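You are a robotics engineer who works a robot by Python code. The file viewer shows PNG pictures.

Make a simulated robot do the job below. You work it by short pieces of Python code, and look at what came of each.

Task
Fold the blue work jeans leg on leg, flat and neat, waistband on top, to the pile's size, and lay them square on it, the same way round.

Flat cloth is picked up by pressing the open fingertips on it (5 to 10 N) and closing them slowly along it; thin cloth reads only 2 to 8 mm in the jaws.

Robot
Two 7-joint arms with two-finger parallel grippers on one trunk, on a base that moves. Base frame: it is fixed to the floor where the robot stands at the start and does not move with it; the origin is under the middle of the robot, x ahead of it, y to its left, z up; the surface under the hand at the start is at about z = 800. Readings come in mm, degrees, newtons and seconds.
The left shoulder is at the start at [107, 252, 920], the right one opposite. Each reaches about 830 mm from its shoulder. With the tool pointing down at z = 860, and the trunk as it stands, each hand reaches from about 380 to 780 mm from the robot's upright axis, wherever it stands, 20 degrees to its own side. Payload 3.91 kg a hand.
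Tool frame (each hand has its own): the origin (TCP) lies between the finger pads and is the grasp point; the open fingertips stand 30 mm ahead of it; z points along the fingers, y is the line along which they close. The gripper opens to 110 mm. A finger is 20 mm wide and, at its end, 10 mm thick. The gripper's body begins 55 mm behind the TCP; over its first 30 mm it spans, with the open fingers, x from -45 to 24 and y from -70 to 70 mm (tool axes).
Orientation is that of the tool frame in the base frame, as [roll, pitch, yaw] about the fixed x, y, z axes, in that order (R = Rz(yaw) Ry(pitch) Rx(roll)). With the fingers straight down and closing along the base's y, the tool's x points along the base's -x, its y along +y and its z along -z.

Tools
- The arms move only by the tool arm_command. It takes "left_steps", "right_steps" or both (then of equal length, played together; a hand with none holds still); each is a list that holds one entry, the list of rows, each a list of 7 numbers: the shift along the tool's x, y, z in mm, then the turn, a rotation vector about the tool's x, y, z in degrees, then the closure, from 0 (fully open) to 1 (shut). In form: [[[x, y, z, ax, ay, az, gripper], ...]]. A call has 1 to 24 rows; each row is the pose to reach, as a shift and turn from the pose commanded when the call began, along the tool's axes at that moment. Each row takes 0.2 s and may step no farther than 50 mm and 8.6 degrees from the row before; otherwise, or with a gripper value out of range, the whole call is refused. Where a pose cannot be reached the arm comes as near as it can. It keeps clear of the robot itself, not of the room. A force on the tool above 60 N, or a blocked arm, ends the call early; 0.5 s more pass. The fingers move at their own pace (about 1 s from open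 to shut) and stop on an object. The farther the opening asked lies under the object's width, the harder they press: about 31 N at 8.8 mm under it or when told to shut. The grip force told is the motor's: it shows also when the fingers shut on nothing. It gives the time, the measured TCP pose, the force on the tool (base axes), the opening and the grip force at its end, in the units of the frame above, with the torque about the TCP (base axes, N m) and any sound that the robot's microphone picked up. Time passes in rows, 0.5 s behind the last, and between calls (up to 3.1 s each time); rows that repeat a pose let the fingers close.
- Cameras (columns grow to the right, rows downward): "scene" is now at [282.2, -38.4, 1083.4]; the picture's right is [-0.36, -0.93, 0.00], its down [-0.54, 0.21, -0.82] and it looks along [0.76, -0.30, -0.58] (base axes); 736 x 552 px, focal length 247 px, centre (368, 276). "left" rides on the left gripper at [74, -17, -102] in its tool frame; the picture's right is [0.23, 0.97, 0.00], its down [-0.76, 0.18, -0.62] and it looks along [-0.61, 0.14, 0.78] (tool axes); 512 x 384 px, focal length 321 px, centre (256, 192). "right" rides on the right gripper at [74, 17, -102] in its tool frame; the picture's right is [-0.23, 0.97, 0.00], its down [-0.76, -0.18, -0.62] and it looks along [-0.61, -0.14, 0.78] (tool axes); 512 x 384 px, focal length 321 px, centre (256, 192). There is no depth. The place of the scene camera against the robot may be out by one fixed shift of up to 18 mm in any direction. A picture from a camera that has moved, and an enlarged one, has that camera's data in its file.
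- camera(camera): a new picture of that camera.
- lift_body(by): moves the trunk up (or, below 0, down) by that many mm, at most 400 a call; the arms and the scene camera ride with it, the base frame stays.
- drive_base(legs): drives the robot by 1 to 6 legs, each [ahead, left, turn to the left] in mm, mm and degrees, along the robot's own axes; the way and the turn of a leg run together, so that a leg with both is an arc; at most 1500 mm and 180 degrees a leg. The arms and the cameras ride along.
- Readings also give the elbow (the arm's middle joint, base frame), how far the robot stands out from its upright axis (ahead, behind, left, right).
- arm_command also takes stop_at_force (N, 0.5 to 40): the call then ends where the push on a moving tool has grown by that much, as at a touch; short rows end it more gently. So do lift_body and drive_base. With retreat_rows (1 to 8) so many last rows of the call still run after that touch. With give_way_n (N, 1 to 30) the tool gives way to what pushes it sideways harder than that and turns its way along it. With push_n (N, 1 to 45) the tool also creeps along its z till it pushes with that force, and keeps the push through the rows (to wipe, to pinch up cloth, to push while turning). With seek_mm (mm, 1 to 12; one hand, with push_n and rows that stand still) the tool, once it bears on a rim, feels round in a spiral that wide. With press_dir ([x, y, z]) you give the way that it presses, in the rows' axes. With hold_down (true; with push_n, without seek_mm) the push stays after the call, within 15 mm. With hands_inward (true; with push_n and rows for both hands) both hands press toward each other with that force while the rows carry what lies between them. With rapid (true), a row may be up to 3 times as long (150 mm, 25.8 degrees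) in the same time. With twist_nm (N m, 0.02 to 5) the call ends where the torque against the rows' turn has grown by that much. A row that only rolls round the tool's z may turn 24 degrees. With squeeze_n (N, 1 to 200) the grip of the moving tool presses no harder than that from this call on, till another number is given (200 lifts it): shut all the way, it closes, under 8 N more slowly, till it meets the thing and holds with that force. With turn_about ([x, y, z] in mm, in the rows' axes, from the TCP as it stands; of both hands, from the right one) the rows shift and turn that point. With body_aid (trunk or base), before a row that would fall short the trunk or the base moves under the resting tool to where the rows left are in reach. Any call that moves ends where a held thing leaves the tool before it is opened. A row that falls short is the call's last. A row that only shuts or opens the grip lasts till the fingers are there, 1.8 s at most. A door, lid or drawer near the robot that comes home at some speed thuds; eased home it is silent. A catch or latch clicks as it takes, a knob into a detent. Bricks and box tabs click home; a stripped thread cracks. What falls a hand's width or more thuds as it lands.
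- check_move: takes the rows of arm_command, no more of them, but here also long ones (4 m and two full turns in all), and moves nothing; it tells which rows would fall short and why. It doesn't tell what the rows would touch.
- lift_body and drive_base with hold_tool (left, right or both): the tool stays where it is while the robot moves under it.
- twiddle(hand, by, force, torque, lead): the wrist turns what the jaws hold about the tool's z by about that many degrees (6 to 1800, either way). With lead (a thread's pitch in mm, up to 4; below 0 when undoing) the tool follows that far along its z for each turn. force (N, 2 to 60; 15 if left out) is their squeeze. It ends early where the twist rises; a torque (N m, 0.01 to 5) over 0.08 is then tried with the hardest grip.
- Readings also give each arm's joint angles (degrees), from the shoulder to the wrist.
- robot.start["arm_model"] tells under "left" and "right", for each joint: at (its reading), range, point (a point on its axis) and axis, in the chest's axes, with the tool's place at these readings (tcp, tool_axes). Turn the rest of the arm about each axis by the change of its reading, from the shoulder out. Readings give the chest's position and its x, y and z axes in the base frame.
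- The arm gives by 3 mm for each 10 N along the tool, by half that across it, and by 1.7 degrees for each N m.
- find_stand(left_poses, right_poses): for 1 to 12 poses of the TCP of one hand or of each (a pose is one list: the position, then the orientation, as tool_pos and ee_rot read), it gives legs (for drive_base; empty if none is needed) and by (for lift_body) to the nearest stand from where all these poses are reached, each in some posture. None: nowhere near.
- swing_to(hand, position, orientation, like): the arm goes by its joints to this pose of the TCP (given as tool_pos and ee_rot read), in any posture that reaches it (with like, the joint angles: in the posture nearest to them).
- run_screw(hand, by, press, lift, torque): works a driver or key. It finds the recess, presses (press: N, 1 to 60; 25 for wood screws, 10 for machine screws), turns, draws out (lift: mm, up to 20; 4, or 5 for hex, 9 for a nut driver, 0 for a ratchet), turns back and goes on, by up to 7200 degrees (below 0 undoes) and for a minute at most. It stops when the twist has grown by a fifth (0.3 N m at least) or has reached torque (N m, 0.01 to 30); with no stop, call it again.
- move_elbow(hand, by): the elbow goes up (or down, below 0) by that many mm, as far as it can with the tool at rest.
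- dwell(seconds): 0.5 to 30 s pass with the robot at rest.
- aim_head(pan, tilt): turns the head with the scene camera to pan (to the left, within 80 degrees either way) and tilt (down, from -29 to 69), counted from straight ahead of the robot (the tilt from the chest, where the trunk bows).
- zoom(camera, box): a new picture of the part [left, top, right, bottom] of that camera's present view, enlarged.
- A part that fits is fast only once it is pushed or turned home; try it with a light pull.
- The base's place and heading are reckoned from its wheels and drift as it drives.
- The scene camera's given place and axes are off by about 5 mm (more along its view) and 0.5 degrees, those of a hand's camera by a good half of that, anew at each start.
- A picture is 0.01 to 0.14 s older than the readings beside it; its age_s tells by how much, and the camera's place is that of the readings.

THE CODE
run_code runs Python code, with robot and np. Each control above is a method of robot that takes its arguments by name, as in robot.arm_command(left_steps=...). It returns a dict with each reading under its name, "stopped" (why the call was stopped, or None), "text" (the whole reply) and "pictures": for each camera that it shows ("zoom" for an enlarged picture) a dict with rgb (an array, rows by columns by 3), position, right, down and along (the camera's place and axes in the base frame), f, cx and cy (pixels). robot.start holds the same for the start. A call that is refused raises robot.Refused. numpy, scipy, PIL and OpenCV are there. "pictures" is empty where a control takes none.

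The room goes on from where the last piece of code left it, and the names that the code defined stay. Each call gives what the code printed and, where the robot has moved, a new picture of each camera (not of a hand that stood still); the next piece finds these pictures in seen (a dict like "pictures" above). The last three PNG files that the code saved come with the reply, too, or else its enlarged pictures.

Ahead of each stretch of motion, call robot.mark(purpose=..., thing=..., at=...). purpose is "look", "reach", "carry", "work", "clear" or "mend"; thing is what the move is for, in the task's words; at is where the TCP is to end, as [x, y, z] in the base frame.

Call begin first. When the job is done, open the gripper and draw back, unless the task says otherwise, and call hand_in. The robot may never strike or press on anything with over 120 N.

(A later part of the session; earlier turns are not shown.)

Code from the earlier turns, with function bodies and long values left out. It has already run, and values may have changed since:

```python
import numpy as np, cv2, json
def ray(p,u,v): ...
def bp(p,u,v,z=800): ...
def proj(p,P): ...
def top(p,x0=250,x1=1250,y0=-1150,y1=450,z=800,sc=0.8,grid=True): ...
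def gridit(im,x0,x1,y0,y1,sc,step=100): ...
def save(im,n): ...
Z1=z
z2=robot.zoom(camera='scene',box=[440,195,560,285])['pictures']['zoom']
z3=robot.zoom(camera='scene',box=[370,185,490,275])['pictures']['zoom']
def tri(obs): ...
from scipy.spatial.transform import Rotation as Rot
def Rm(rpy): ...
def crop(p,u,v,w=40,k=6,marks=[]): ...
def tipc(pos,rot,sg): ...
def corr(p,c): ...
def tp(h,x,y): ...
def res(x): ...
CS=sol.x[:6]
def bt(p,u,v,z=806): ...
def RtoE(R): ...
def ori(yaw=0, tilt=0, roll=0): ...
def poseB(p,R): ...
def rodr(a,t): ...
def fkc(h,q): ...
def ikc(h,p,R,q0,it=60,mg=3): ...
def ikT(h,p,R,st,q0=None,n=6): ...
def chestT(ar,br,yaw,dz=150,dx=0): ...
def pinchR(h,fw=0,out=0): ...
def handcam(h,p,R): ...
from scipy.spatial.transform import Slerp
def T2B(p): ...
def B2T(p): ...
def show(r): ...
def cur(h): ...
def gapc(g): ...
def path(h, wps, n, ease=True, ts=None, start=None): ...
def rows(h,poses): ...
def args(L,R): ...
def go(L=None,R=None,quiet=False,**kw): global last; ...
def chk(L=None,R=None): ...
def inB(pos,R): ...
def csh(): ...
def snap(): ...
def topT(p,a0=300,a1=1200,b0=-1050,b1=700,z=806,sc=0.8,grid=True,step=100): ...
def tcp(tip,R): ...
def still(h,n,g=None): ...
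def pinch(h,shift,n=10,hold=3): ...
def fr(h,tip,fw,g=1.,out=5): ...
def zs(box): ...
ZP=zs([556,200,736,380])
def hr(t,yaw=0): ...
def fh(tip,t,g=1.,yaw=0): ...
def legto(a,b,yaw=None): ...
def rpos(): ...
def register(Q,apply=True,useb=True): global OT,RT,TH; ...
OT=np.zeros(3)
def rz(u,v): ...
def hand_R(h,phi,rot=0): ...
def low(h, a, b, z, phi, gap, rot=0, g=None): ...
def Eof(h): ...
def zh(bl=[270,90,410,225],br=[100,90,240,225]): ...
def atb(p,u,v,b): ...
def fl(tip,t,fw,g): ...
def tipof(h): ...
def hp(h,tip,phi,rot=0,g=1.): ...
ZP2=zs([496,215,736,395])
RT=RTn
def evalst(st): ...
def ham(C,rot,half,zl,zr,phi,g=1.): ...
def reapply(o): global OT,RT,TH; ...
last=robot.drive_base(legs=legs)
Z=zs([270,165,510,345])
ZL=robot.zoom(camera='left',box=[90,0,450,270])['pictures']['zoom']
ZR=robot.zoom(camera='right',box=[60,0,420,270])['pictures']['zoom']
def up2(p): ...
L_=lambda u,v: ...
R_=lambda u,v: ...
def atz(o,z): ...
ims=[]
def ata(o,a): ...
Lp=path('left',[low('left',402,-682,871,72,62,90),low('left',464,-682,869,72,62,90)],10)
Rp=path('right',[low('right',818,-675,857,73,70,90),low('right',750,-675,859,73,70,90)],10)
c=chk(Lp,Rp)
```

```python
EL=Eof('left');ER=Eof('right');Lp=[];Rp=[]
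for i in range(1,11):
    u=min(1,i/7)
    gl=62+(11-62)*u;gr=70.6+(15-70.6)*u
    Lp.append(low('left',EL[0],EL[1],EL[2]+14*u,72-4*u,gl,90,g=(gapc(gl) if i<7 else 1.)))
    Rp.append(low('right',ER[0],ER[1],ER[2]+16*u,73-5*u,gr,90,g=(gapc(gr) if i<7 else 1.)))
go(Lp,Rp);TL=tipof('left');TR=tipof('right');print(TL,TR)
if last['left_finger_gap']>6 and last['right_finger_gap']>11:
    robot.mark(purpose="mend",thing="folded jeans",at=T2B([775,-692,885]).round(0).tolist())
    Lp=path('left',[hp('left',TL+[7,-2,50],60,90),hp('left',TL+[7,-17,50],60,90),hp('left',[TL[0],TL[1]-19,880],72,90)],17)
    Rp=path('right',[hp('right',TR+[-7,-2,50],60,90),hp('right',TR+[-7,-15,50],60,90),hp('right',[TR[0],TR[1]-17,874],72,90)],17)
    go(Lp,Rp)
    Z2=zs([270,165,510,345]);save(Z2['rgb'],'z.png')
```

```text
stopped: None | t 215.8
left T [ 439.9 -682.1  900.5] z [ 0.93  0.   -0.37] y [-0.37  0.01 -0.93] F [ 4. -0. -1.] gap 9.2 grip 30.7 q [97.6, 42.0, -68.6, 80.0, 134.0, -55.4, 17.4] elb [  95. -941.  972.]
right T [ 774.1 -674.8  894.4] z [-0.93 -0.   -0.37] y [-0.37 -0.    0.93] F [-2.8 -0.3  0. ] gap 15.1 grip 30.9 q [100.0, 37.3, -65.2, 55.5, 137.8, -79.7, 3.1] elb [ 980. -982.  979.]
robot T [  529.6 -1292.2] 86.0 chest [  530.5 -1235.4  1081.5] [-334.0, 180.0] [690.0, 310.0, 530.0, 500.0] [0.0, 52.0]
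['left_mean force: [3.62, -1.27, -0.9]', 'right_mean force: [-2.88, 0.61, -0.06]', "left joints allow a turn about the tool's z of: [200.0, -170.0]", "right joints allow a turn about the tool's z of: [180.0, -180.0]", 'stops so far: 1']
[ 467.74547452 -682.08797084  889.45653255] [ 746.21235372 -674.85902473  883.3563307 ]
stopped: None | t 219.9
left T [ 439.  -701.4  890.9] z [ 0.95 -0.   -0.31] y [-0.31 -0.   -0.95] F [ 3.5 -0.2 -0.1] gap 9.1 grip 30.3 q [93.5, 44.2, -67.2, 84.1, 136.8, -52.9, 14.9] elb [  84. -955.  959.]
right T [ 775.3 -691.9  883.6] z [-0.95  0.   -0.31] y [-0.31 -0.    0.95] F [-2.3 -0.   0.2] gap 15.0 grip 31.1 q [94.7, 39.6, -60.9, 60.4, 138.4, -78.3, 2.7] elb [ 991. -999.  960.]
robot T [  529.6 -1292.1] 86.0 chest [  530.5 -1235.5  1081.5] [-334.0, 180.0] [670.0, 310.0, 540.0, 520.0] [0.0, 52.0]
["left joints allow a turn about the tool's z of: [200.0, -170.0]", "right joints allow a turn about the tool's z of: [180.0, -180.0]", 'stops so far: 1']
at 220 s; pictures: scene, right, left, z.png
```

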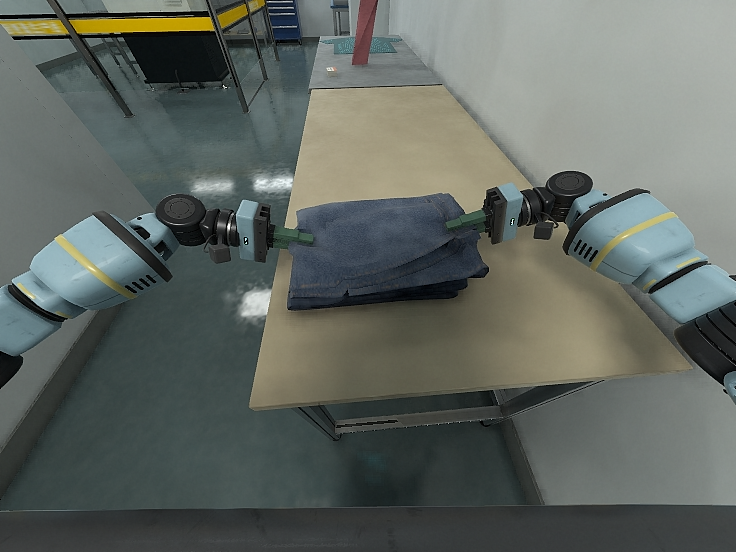

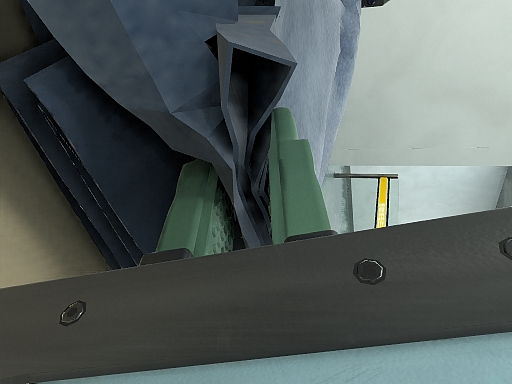

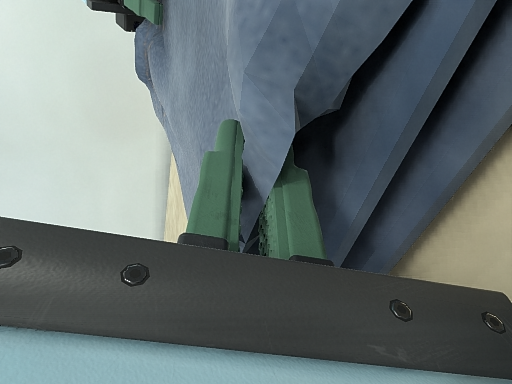

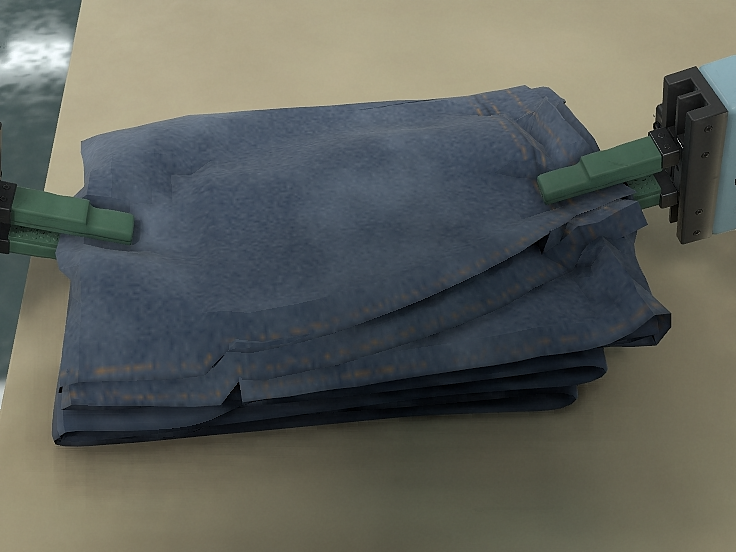

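```python
EL=Eof('left');ER=Eof('right');print(EL,ER)
robot.mark(purpose="clear",thing="folded jeans",at=T2B([850,-692,925]).round(0).tolist())
Lp=path('left',[low('left',EL[0],EL[1],EL[2]-4,72,38,90),low('left',EL[0]-62,EL[1],EL[2]-5,72,42,90),low('left',EL[0]-80,EL[1],EL[2]+22,64,42,90)],16,ts=[0.25,0.78,1])
Rp=path('right',[low('right',ER[0],ER[1],ER[2]-3,72,46,90),low('right',ER[0]+68,ER[1],ER[2]-4,72,50,90),low('right',ER[0]+84,ER[1],ER[2]+24,64,50,90)],16,ts=[0.25,0.78,1])
c=chk(Lp,Rp)
if 'every row' in c['text']:
    go(Lp,Rp)
    def views():
        global Z,ZL,ZR
        Z=zs([270,165,510,345]);save(Z['rgb'],'z.png')
        ZL=robot.zoom(camera='left',box=[90,0,450,270])['pictures']['zoom'];ZR=robot.zoom(camera='right',box=[60,0,420,270])['pictures']['zoom']
        save(np.hstack([up2(ZL),up2(ZR)]),'h.png')
    views()
```

```text
[ 465.49912611 -701.53539663  875.3077305 ] [ 749.80140179 -691.77679314  865.16079662]
every row is in reach
stopped: None | t 223.5
left T [ 367.5 -701.3  929.8] z [ 0.9   0.   -0.44] y [-0.44  0.   -0.9 ] F [ 1.2 -0.1 -1.1] gap 41.0 grip 0.0 q [100.1, 52.4, -67.6, 85.7, 134.3, -61.6, 20.3] elb [  49. -972.  999.]
right T [ 849.6 -692.   926.2] z [-0.9  -0.   -0.44] y [-0.44  0.01  0.9 ] F [-0.1  0.1 -0.2] gap 49.4 grip 0.1 q [102.8, 43.5, -62.3, 54.3, 134.5, -88.9, 4.8] elb [ 1009. -1000.  1000.]
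robot T [  529.6 -1292.2] 86.0 chest [  530.4 -1235.5  1081.7] [-334.0, 180.0] [680.0, 310.0, 570.0, 540.0] [0.0, 52.0]
["left joints allow a turn about the tool's z of: [200.0, -170.0]", "right joints allow a turn about the tool's z of: [180.0, -180.0]", 'stops so far: 1']
at 223 s; pictures: scene, right, left, z.png, h.png
```

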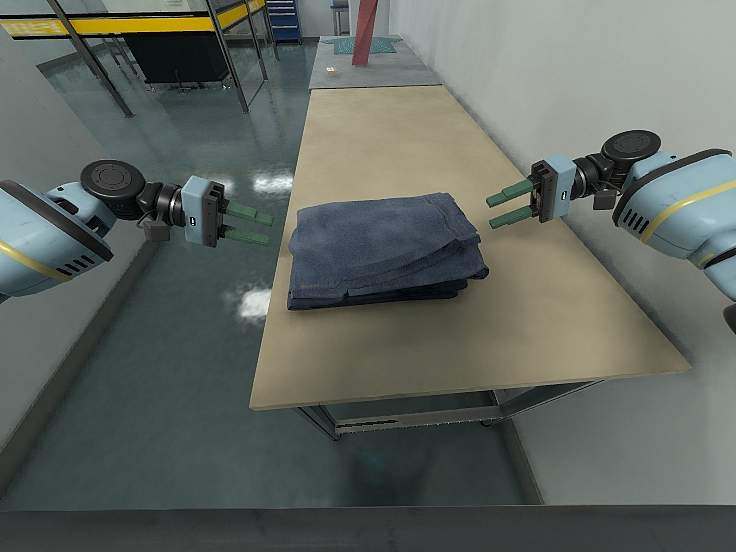

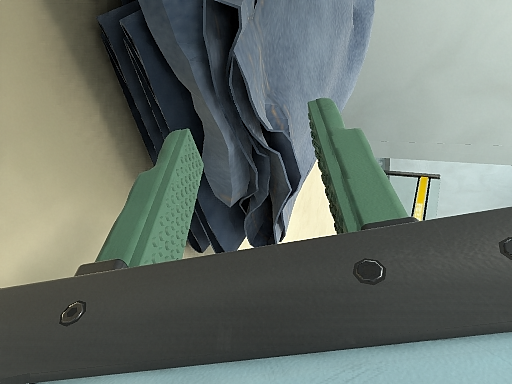

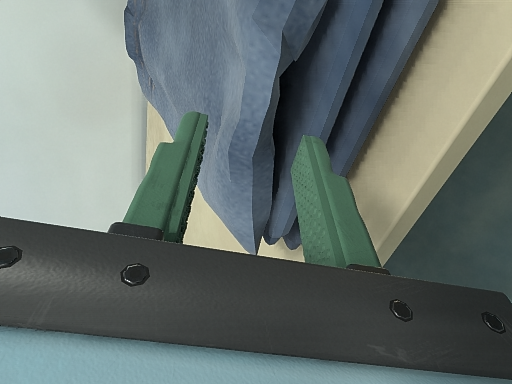

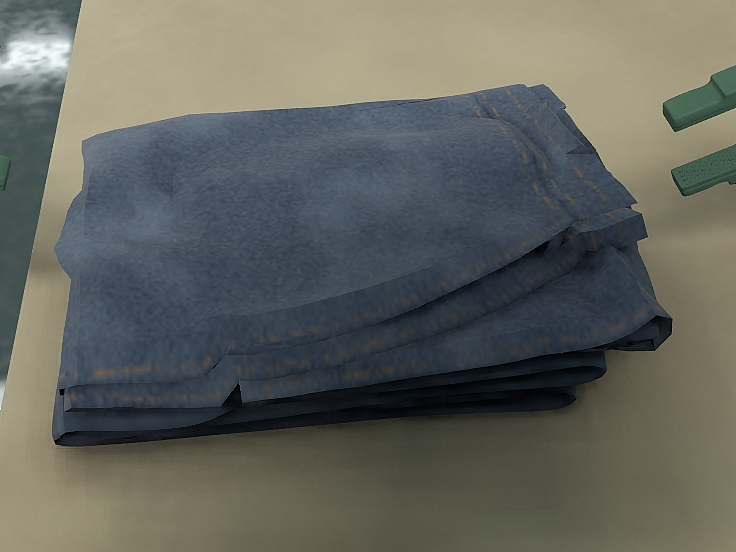

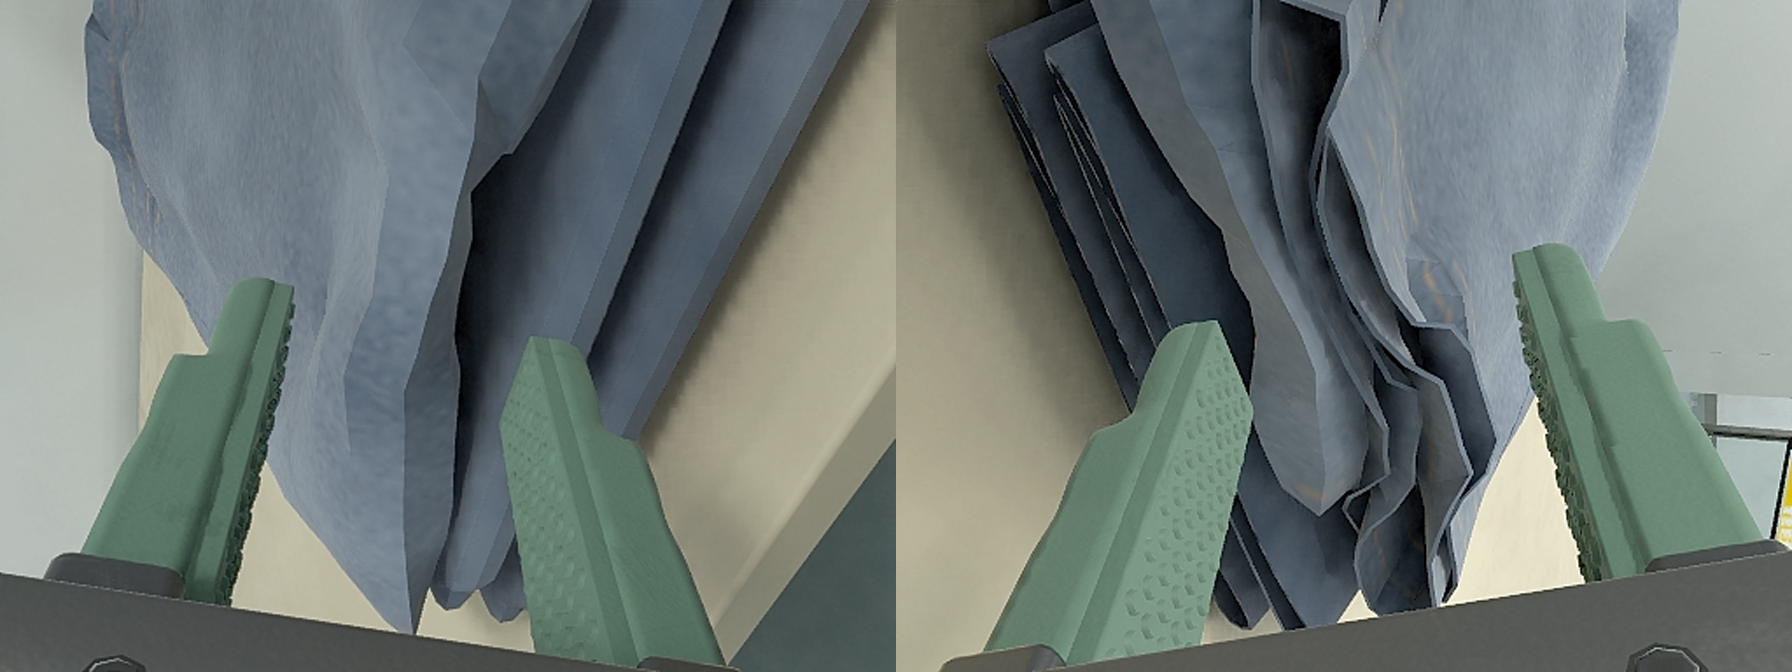

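```python
robot.mark(purpose="work",thing="folded jeans",at=T2B([768,-645,895]).round(0).tolist())
VL=ori(0,8);VR=ori(180,8)
def mid(Ra,Rb,u): return Slerp([0,1],Rot.from_matrix([Ra,Rb]))([u]).as_matrix()[0]
RmL=mid(cur('left')[1],VL,0.55);RmR=mid(cur('right')[1],VR,0.55)
Lp=path('left',[(tcp([420,-695,950],RmL),RmL,gapc(50)),(tcp([452,-690,925],VL),VL,gapc(56))],19)
Rp=path('right',[(tcp([800,-670,950],RmR),RmR,gapc(46)),(tcp([768,-645,925],VR),VR,gapc(44))],19)
c=chk(Lp,Rp)
if 'every row' in c['text']:
    go(Lp,Rp)
```

```text
every row is in reach
stopped: None | t 227.7
left T [ 447.5 -690.7  954.8] z [ 0.14 -0.   -0.99] y [ 0.  1. -0.] F [ 0.6 -0.4 -0.7] gap 56.2 grip 0.2 q [124.9, 25.5, -82.5, 78.0, 95.3, -92.8, -33.0] elb [ 185. -882. 1093.]
right T [ 772.  -644.2  955.2] z [-0.14  0.   -0.99] y [-0. -1.  0.] F [-0.2  0.   0. ] gap 43.4 grip 0.0 q [124.9, 23.7, -81.7, 55.0, 93.9, -95.9, -61.6] elb [ 911. -928. 1094.]
robot T [  529.6 -1292.2] 86.0 chest [  530.5 -1235.5  1081.8] [-334.0, 180.0] [720.0, 310.0, 440.0, 430.0] [0.0, 52.0]
["left joints allow a turn about the tool's z of: [130.0, -200.0]", "right joints allow a turn about the tool's z of: [230.0, -110.0]", 'stops so far: 1']
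at 228 s; pictures: scene, right, left
```

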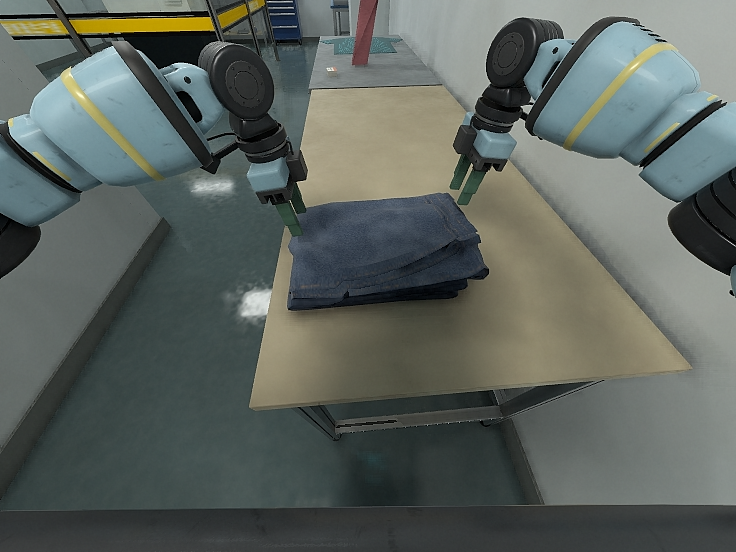

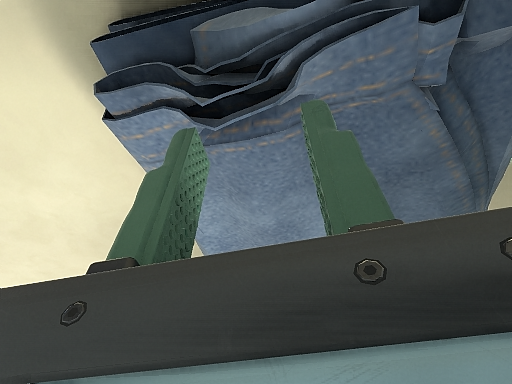

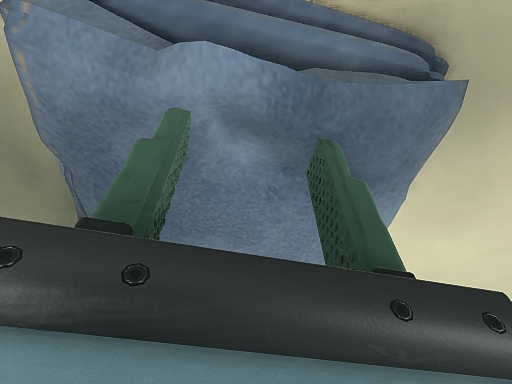

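```python
HL=robot.camera(camera='left')['pictures']['left'];HR=robot.camera(camera='right')['pictures']['right']
save(np.vstack([topT(HR,690,850,-830,-500,895,3.5,step=20),topT(HL,380,540,-830,-500,895,3.5,step=20)]),'a.png')
```

```text
at 228 s; pictures: a.png
```

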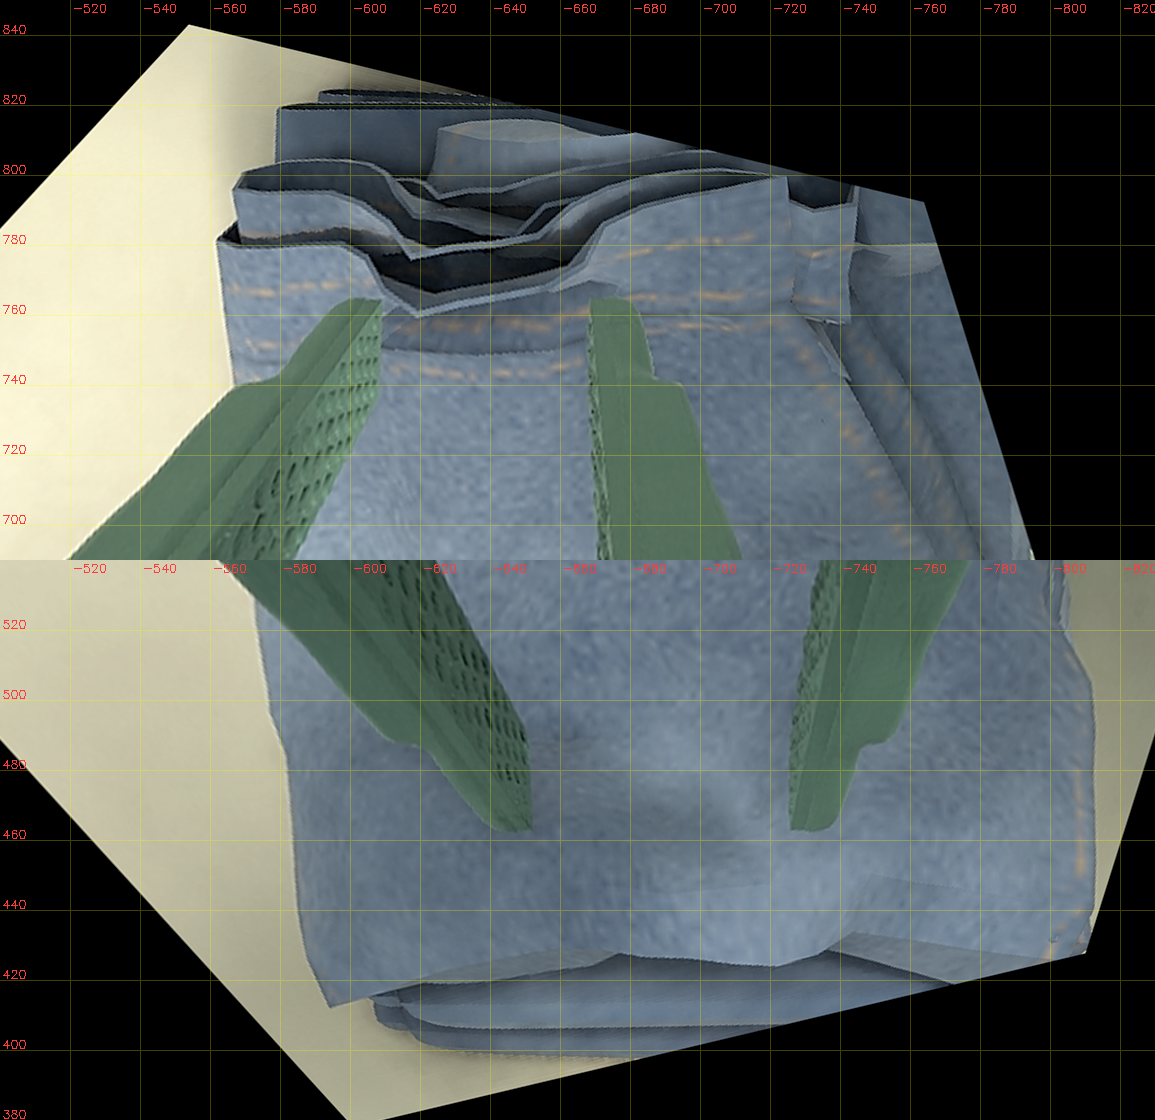

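```python
Lp=path('left',[(tcp([448,-699,912],VL),VL,gapc(42)),(tcp([448,-699,876],VL),VL,gapc(42))],8)
Rp=path('right',[(tcp([744,-641,912],VR),VR,gapc(26)),(tcp([744,-641,876],VR),VR,gapc(26))],8)
go(Lp,Rp)
go(still('left',9),still('right',9),push_n=5)
Z2=zs([270,165,510,345]);save(Z2['rgb'],'z.png')
```

```text
stopped: None | t 229.6
left T [ 444.1 -698.6  907.1] z [ 0.14 -0.   -0.99] y [0. 1. 0.] F [-0.5 -1.1  3. ] gap 41.9 grip 0.0 q [120.1, 27.7, -83.3, 82.1, 92.1, -88.6, -32.0] elb [ 173. -885. 1066.]
right T [ 748.1 -642.   905.9] z [-0.14  0.   -0.99] y [-0. -1.  0.] F [ 0.  -0.1  1.1] gap 25.4 grip 0.0 q [121.0, 21.9, -83.6, 55.7, 93.0, -90.7, -59.8] elb [ 901. -923. 1071.]
robot T [  529.6 -1292.2] 86.0 chest [  530.4 -1235.8  1081.5] [-334.0, 180.0] [720.0, 310.0, 450.0, 420.0] [0.0, 52.0]
["left joints allow a turn about the tool's z of: [140.0, -200.0]", "right joints allow a turn about the tool's z of: [230.0, -110.0]", 'stops so far: 1']
stopped: None | t 231.7
left T [ 444.1 -698.9  905.6] z [ 0.14  0.   -0.99] y [0. 1. 0.] F [ 0.1 -1.6  4.7] gap 41.8 grip 0.0 q [119.9, 27.7, -83.4, 82.3, 91.9, -88.4, -31.9] elb [ 173. -885. 1065.]
right T [ 747.6 -641.6  900.7] z [-0.14  0.   -0.99] y [-0. -1. -0.] F [ 0.5 -0.6  3.7] gap 25.4 grip 0.0 q [120.5, 21.7, -83.6, 55.4, 92.7, -90.3, -60.0] elb [ 900. -922. 1068.]
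robot T [  529.6 -1292.2] 86.0 chest [  530.4 -1236.3  1081.6] [-334.0, 180.0] [720.0, 310.0, 450.0, 420.0] [0.0, 52.0]
['left_mean force: [-0.32, -1.1, 3.92]', 'right_mean force: [0.37, -0.3, 2.25]', "left joints allow a turn about the tool's z of: [140.0, -200.0]", "right joints allow a turn about the tool's z of: [230.0, -110.0]", 'stops so far: 1']
at 232 s; pictures: scene, right, left, z.png
```

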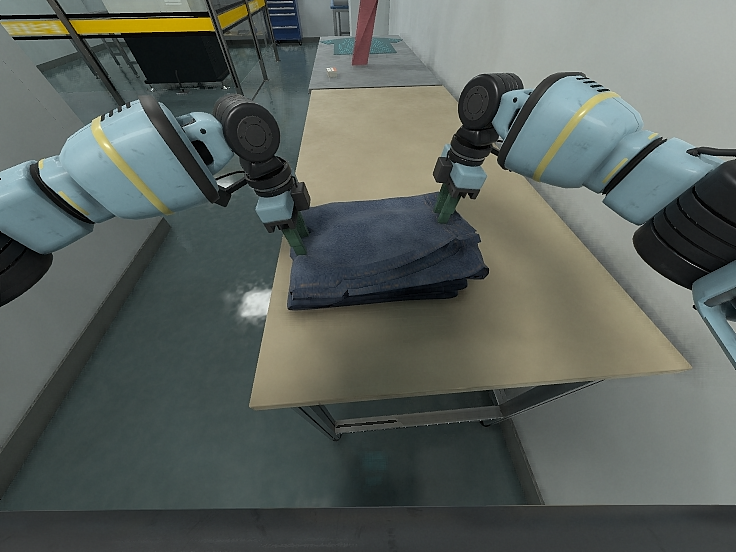

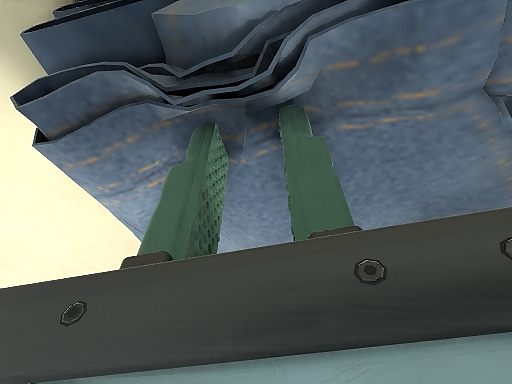

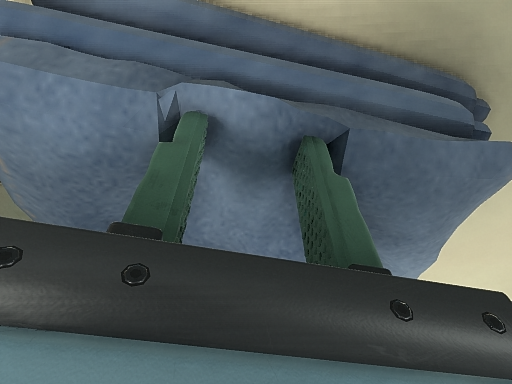

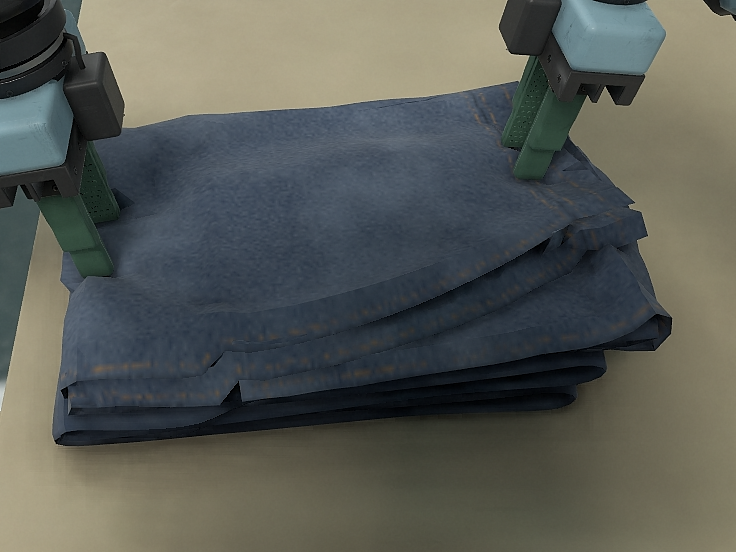

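```python
p,R=cur('right')
go(None,path('right',[(p+[38,0,0],R,gapc(26))],8),push_n=4)
pl,Rl_=cur('left');p,R=cur('right')
robot.mark(purpose="clear",thing="folded jeans",at=T2B([800,-650,965]).round(0).tolist())
go(path('left',[(pl+[-2,0,25],Rl_,gapc(42)),(pl+[-18,0,65],Rl_,gapc(60))],7),path('right',[(p+[2,0,25],R,gapc(26)),(p+[10,-5,65],R,gapc(60))],7))
Z2=zs([270,165,510,345]);save(Z2['rgb'],'z.png')
```

```text
stopped: None | t 233.7
left T [ 444.8 -699.4  905.6] z [ 0.15  0.   -0.99] y [0. 1. 0.] F [ 1.5 -1.3  4.5] gap 41.8 grip 0.0 q [119.9, 27.7, -83.3, 82.5, 91.9, -88.3, -31.8] elb [ 173. -885. 1065.]
right T [ 782.9 -641.4  899.7] z [-0.15  0.   -0.99] y [-0. -1. -0.] F [-3.  -0.1  4.1] gap 25.6 grip 0.1 q [119.9, 25.1, -82.5, 55.2, 92.4, -90.8, -63.6] elb [ 918. -930. 1065.]
robot T [  529.6 -1292.2] 86.0 chest [  530.2 -1236.2  1081.5] [-334.0, 180.0] [730.0, 310.0, 450.0, 440.0] [0.0, 52.0]
["right joints allow a turn about the tool's z of: [230.0, -100.0]", 'stops so far: 1']
stopped: None | t 235.5
left T [ 426.7 -698.9  968.4] z [ 0.14  0.   -0.99] y [-0.  1.  0.] F [ 0.8 -0.4 -0.8] gap 60.1 grip 0.1 q [124.6, 29.2, -79.6, 81.7, 95.3, -95.1, -32.4] elb [ 164. -889. 1092.]
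right T [ 794.6 -645.9  961.8] z [-0.14  0.   -0.99] y [ 0. -1. -0.] F [-0.1 -0.1 -0.1] gap 59.6 grip 0.0 q [124.8, 25.9, -79.8, 54.9, 93.2, -97.3, -64.1] elb [ 923. -932. 1093.]
robot T [  529.6 -1292.2] 86.0 chest [  530.4 -1235.5  1081.5] [-334.0, 180.0] [720.0, 310.0, 460.0, 440.0] [0.0, 52.0]
["left joints allow a turn about the tool's z of: [140.0, -200.0]", "right joints allow a turn about the tool's z of: [230.0, -100.0]", 'stops so far: 1']
at 236 s; pictures: scene, right, left, z.png
```

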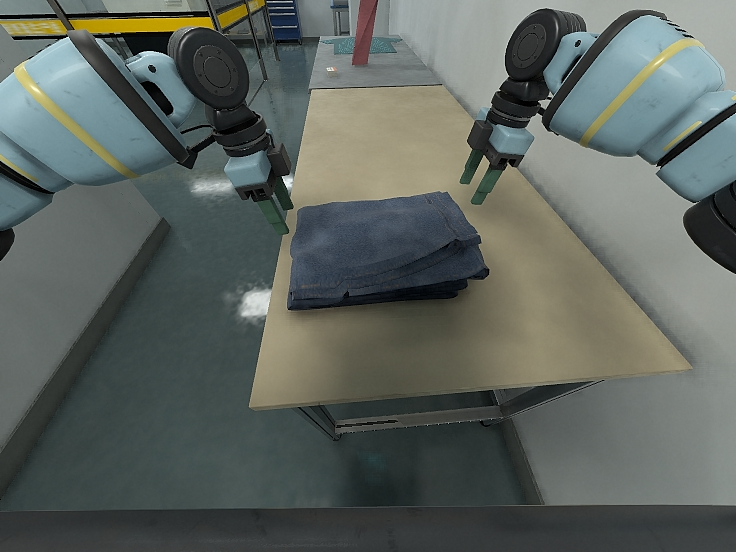

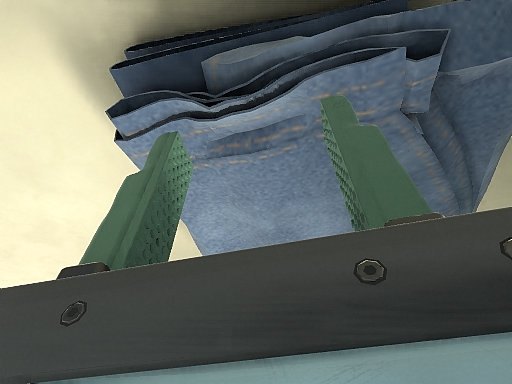

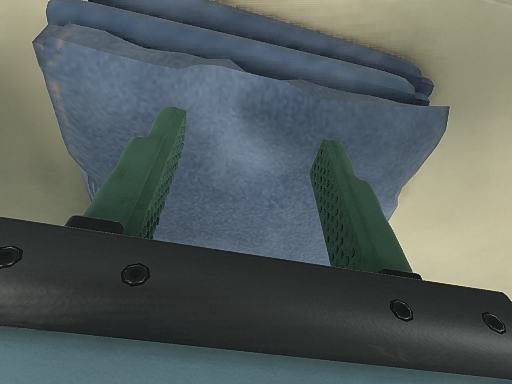

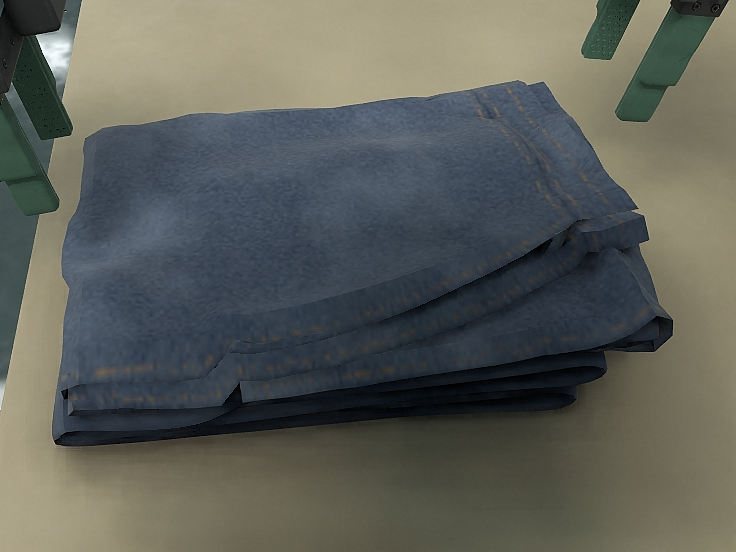

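```python
c2=csh().copy();c2[:3]+=RT@np.array([-3.,-13,0])
def zs2(box): return corr(robot.zoom(camera='scene',box=box)['pictures']['zoom'],c2)
Z=zs2([270,165,510,345])
HL=robot.camera(camera='left')['pictures']['left'];HR=robot.camera(camera='right')['pictures']['right']
HL=dict(HL,position=HL['position']+[0,0,-3.5]);HR=dict(HR,position=HR['position']+[0,0,3.])
for nm,obs in {'top wb corner':[(Z,638,209),(HR,406,47)],'low wb corner top':[(Z,644,216),(HR,449,30)],'wb centre fold':[(Z,543,82),(HR,107,113)],'wb fold top':[(Z,520,81),(HR,115,141)],
 'foldA far corner':[(Z,85,139),(HL,450,107)],'foldA near corner':[(Z,61,392),(HL,33,42)],'crown':[(Z,62,272),(HL,205,68)],'pile near corner':[(Z,54,438),(HL,49,8)]}.items():
    X,e=tri(obs);print(nm,B2T(X).round(0),e)
# plane sweep for the top's height
def g(im): 
    x=cv2.cvtColor(im,cv2.COLOR_RGB2GRAY).astype('f4');return cv2.GaussianBlur(x,(0,0),2)-cv2.GaussianBlur(x,(0,0),12)
zsw=np.arange(862,921,2);out={}
for nm,H,aa in (('L',HL,(460,490,520,560,600)),('R',HR,(770,740,710,670,630))):
    S=[]
    for z in zsw:
        A=g(topT(Z,400,830,-830,-520,z,1,grid=False));B=g(topT(H,400,830,-830,-520,z,1,grid=False));k=(41,41)
        S.append(cv2.blur(A*B,k)/np.sqrt(cv2.blur(A*A,k)*cv2.blur(B*B,k)+1e-6))
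    S=np.array(S)
    for a in aa: print(nm,a,[(int(zsw[S[:,830-a,-520-b].argmax()]),round(float(S[:,830-a,-520-b].max()),1)) for b in (-610,-640,-670,-700,-730,-760)])
save(topT(Z,380,850,-860,-480,880,1.7,step=20),'a.png')
save(np.hstack([cv2.resize(p_['rgb'],None,fx=1.7,fy=1.7,interpolation=cv2.INTER_CUBIC) for p_ in (HL,HR)]),'h.png')
```

```text
top wb corner [ 795. -723.  895.] [array([7.7, 4.1]), array([-7.5, 10. ])]
low wb corner top [ 797. -738.  900.] [array([15.8,  6.9]), array([-16.5,  20.4])]
wb centre fold [ 786. -544.  872.] [array([2.2, 4. ]), array([-2.8,  4.9])]
wb fold top [ 766. -540.  874.] [array([0.9, 1.9]), array([-1.3,  2.1])]
foldA far corner [ 419. -579.  873.] [array([ 1. , -2.7]), array([-1.7, -3. ])]
foldA near corner [ 434. -823.  883.] [array([ 3.8, -2.6]), array([-3.4, -4.5])]
crown [ 424. -732.  885.] [array([ 3.3, -3.3]), array([-2.4, -5.1])]
pile near corner [ 425. -830.  851.] [array([ 8.8, -5.7]), array([ -7.3, -10.4])]
L 460 [(888, 0.5), (920, 0.4), (890, 0.5), (886, 0.9), (886, 0.5), (920, 0.2)]
L 490 [(894, 0.3), (890, 0.4), (886, 0.4), (886, 0.9), (900, 0.3), (900, 0.3)]
L 520 [(894, 0.4), (882, 0.5), (890, 0.6), (892, 0.5), (892, 0.2), (900, 0.3)]
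L 560 [(876, 0.6), (874, 0.3), (890, 0.4), (890, 0.4), (862, 0.5), (918, 0.3)]
L 600 [(866, 0.5), (864, 0.5), (898, 0.2), (882, 0.6), (868, 0.4), (876, 0.3)]
R 770 [(900, 0.4), (902, 0.7), (902, 0.6), (900, 0.2), (906, 0.3), (900, 0.3)]
R 740 [(880, 0.4), (882, 0.5), (872, 0.3), (912, 0.3), (908, 0.4), (896, 0.3)]
R 710 [(876, 0.3), (902, 0.2), (916, 0.1), (912, 0.4), (910, 0.7), (912, 0.5)]
R 670 [(866, 0.5), (882, 0.5), (864, 0.4), (870, 0.5), (902, 0.2), (900, 0.6)]
R 630 [(898, 0.3), (892, 0.3), (880, 0.3), (882, 0.4), (874, 0.2), (862, 0.1)]
at 236 s; pictures: a.png, h.png
```

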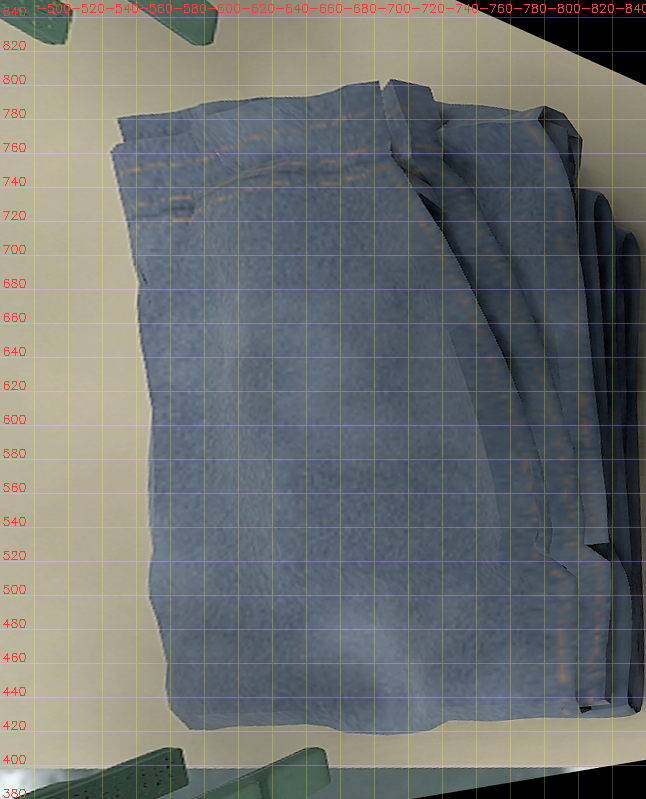

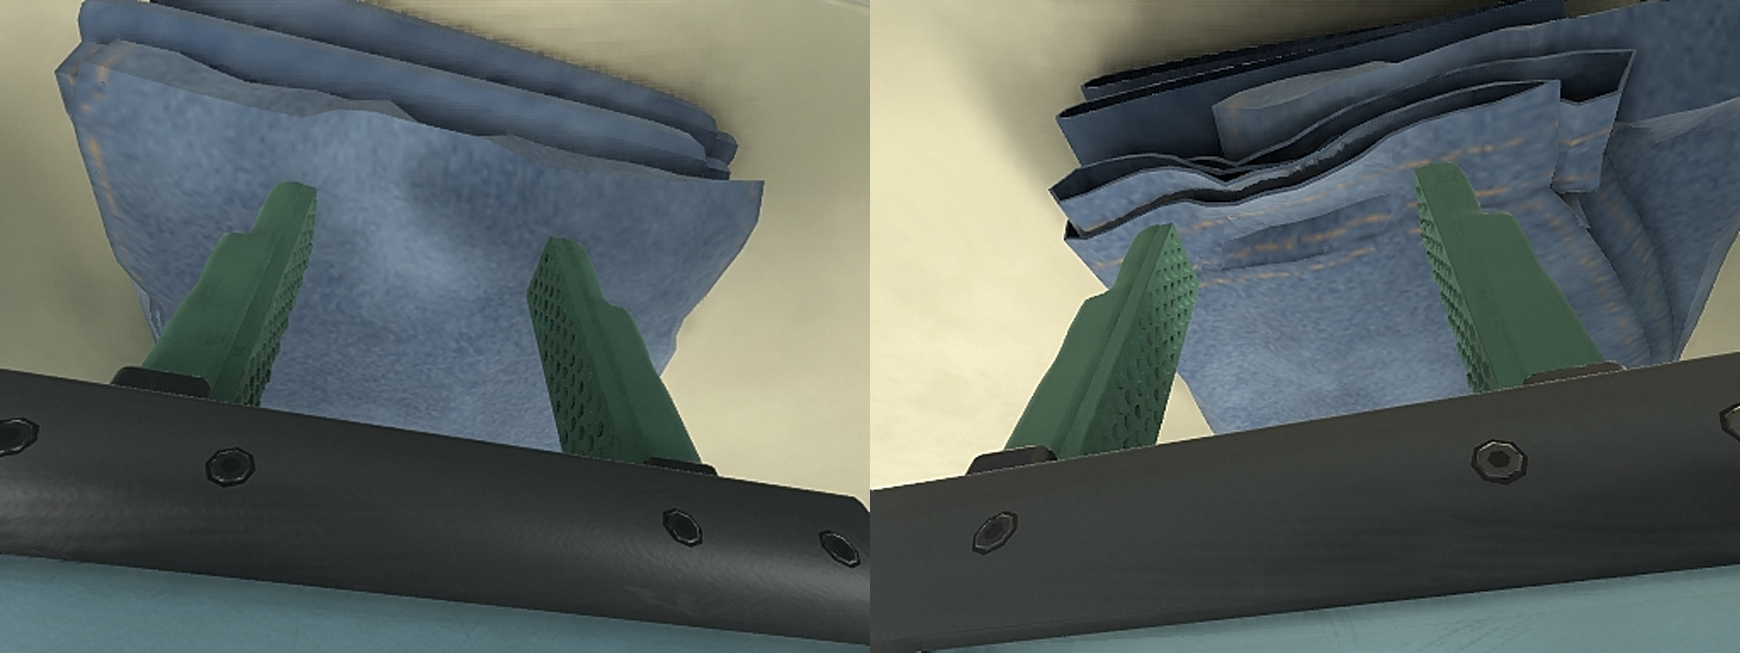

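```python
pl,Rl=cur('left'); pr,Rr=cur('right')
print(pl,pr)
Lp=path('left',[(np.array([350.,-790,1030]),Rl,0.0)],9)
Rp=path('right',[(np.array([830.,-790,1030]),Rr,0.0)],9)
print(chk(Lp,Rp))
```

```text
[ 426.72343947 -698.85513115  968.4       ] [ 794.58908326 -645.90205643  961.8       ]
every row is in reach
{'stopped': None, 'text': 'every row is in reach', 'every row is in reach': '', 'pictures': {}}
at 236 s; pictures: scene
```

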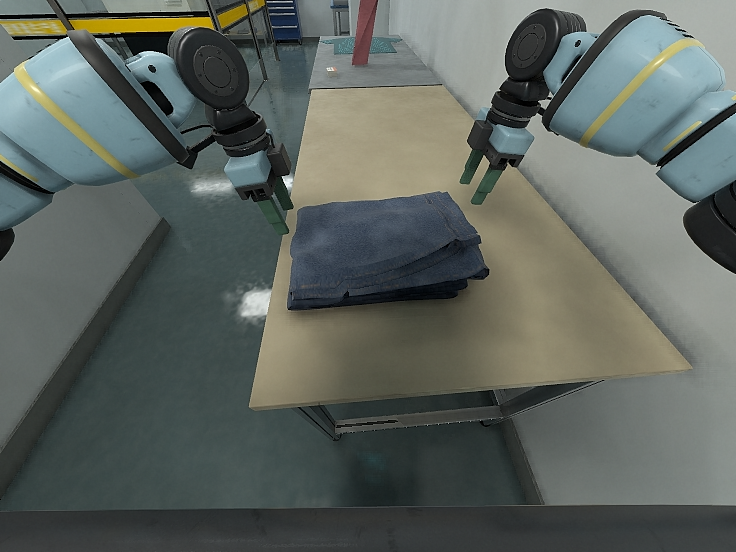

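```python
r=robot.zoom(camera='scene',box=[270,165,510,345])
```

```text
at 236 s; pictures: 300_zoom.png
```

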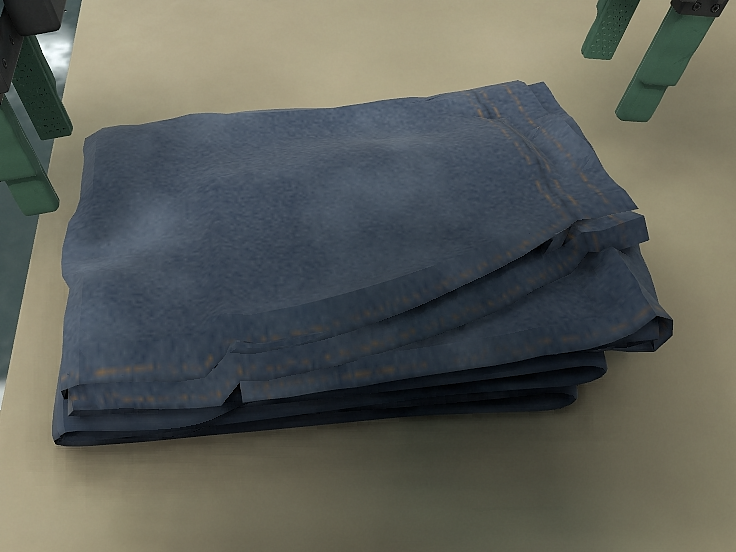

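```python
P=r['pictures']['zoom']
def hit(P,u,v,z):
    d=np.array(P['along'])+np.array(P['right'])*(u-P['cx'])/P['f']+np.array(P['down'])*(v-P['cy'])/P['f']
    o=np.array(P['position']);p=o+d*(z-o[2])/d[2]
    return (RT.T@(p-OT)).round(0)
print('cam',(RT.T@(np.array(P['position'])-OT)).round(0))
for n,u,v,zs_ in [('pile low right',577,398,(805,812,820)),('pile up right',606,366,(830,840,850)),('pile low left',54,438,(805,812,820,830)),
 ('bundle near right',672,332,(860,870,880)),('bundle waist near',648,228,(880,890,900)),('bundle far right',545,84,(875,885,895)),('bundle far left',86,137,(875,885,895)),('bundle near left',63,393,(865,875,885))]:
    print(n,[hit(P,u,v,z).tolist() for z in zs_])
import glob,os
print(sorted(glob.glob('*.png'),key=os.path.getmtime)[-30:], os.getcwd())
```

```text
cam [  542. -1070.  1216.]
pile low right [[739.0, -809.0, 805.0], [736.0, -813.0, 812.0], [732.0, -818.0, 820.0]]
pile up right [[753.0, -802.0, 830.0], [747.0, -809.0, 840.0], [742.0, -816.0, 850.0]]
pile low left [[404.0, -817.0, 805.0], [406.0, -821.0, 812.0], [409.0, -826.0, 820.0], [412.0, -832.0, 830.0]]
bundle near right [[784.0, -801.0, 860.0], [777.0, -808.0, 870.0], [770.0, -816.0, 880.0]]
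bundle waist near [[786.0, -732.0, 880.0], [779.0, -742.0, 890.0], [772.0, -752.0, 900.0]]
bundle far right [[766.0, -564.0, 875.0], [760.0, -579.0, 885.0], [753.0, -594.0, 895.0]]
bundle far left [[417.0, -607.0, 875.0], [420.0, -621.0, 885.0], [424.0, -634.0, 895.0]]
bundle near left [[425.0, -825.0, 865.0], [428.0, -832.0, 875.0], [432.0, -839.0, 885.0]]
['t0.png', 't1.png', 't2.png', 'L.png', 'R.png', 'b.png', 'l.png', 'p.png', 'z.png', 'a.png', 'h.png'] /workdir/runs/start0
at 236 s; pictures: none, as the robot has not moved
```

```python
import glob,os
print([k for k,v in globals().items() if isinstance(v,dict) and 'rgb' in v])
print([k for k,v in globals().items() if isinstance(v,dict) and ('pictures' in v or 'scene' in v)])
print(os.listdir('.'), os.listdir('..'))
for d,_,fs in os.walk('/workdir'):
    print(d,len(fs),sorted(fs)[:8])
```

```text
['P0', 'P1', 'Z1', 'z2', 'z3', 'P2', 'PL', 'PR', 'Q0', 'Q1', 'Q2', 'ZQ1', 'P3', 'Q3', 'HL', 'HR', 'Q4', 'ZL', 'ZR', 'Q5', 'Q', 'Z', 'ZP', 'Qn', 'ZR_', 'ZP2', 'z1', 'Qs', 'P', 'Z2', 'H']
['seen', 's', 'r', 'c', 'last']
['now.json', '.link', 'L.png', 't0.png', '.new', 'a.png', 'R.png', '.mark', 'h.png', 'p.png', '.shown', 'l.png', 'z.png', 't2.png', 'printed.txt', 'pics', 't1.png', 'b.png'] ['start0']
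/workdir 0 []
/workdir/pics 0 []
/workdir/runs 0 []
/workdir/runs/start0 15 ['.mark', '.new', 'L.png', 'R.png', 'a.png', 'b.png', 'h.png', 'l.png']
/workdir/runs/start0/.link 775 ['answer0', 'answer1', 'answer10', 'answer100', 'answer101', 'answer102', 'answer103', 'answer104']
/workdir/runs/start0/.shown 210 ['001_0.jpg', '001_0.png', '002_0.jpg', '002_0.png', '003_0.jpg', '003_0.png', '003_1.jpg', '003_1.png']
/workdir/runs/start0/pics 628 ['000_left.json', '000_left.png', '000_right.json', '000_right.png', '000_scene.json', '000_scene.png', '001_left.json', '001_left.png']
at 236 s; pictures: none, as the robot has not moved
```

```python
from PIL import Image
Image.fromarray(np.asarray(ZP['rgb']).astype('uint8')).save('p.png')
Image.fromarray(np.asarray(ZP2['rgb']).astype('uint8')).save('z.png')
for n,Q_ in (('ZP',ZP),('ZP2',ZP2)): print(n,Q_['position'],(RT.T@(np.array(Q_['position'])-OT)).round(0),Q_['f'])
```

```text
ZP [ 231.93957173  -55.29357145 1230.71553048] [ 261.    9. 1231.] 756.4
ZP2 [ 217.05301494 -225.94100888 1230.91553048] [ 300. -158. 1231.] 756.4
at 236 s; pictures: p.png, z.png
```

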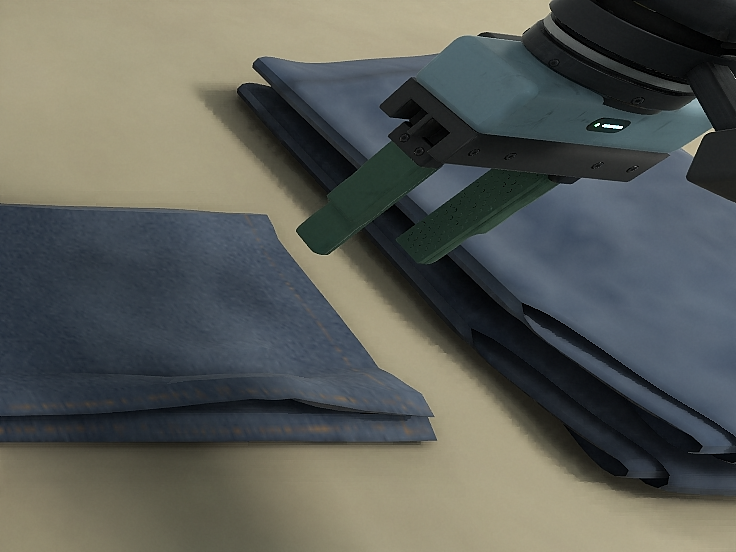

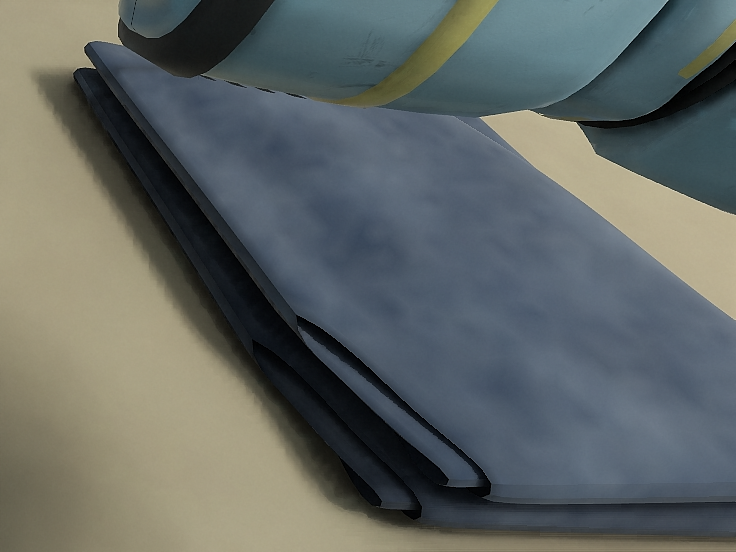

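```python
for n,u,v,zs_ in [('top waist corner',88,43,(845,857,865)),('low waist corner',77,70,(815,828,835)),('top near-left fold',491,487,(840,850,857)),('low near-left fold',421,512,(810,820,828)),('crotch top',298,317,(845,857)),('far right a',480,118,(835,845,857))]:
    print(n,[hit(ZP2,u,v,z).tolist() for z in zs_])
for n,u,v,zs_ in [('top waist corner',258,58,(845,857,865)),('low waist corner',242,84,(815,828,835)),('low near-left fold',668,478,(810,820,828))]:
    print(n,[hit(ZP,u,v,z).tolist() for z in zs_])
Image.fromarray(np.asarray(Z1['rgb']).astype('uint8')).save('p.png')
Image.fromarray(np.asarray(z2['rgb']).astype('uint8')).save('z.png')
Image.fromarray(np.asarray(z3['rgb']).astype('uint8')).save('a.png')
```

```text
top waist corner [[809.0, -563.0, 845.0], [793.0, -551.0, 857.0], [782.0, -542.0, 865.0]]
low waist corner [[810.0, -569.0, 815.0], [794.0, -556.0, 828.0], [786.0, -549.0, 835.0]]
top near-left fold [[441.0, -608.0, 840.0], [438.0, -596.0, 850.0], [435.0, -588.0, 857.0]]
low near-left fold [[440.0, -594.0, 810.0], [436.0, -584.0, 820.0], [434.0, -576.0, 828.0]]
crotch top [[541.0, -569.0, 845.0], [533.0, -556.0, 857.0]]
far right a [[721.0, -830.0, 835.0], [710.0, -813.0, 845.0], [697.0, -793.0, 857.0]]
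top waist corner [[797.0, -575.0, 845.0], [780.0, -557.0, 857.0], [769.0, -545.0, 865.0]]
low waist corner [[800.0, -582.0, 815.0], [783.0, -563.0, 828.0], [774.0, -553.0, 835.0]]
low near-left fold [[428.0, -605.0, 810.0], [424.0, -591.0, 820.0], [421.0, -579.0, 828.0]]
at 236 s; pictures: p.png, z.png, a.png
```

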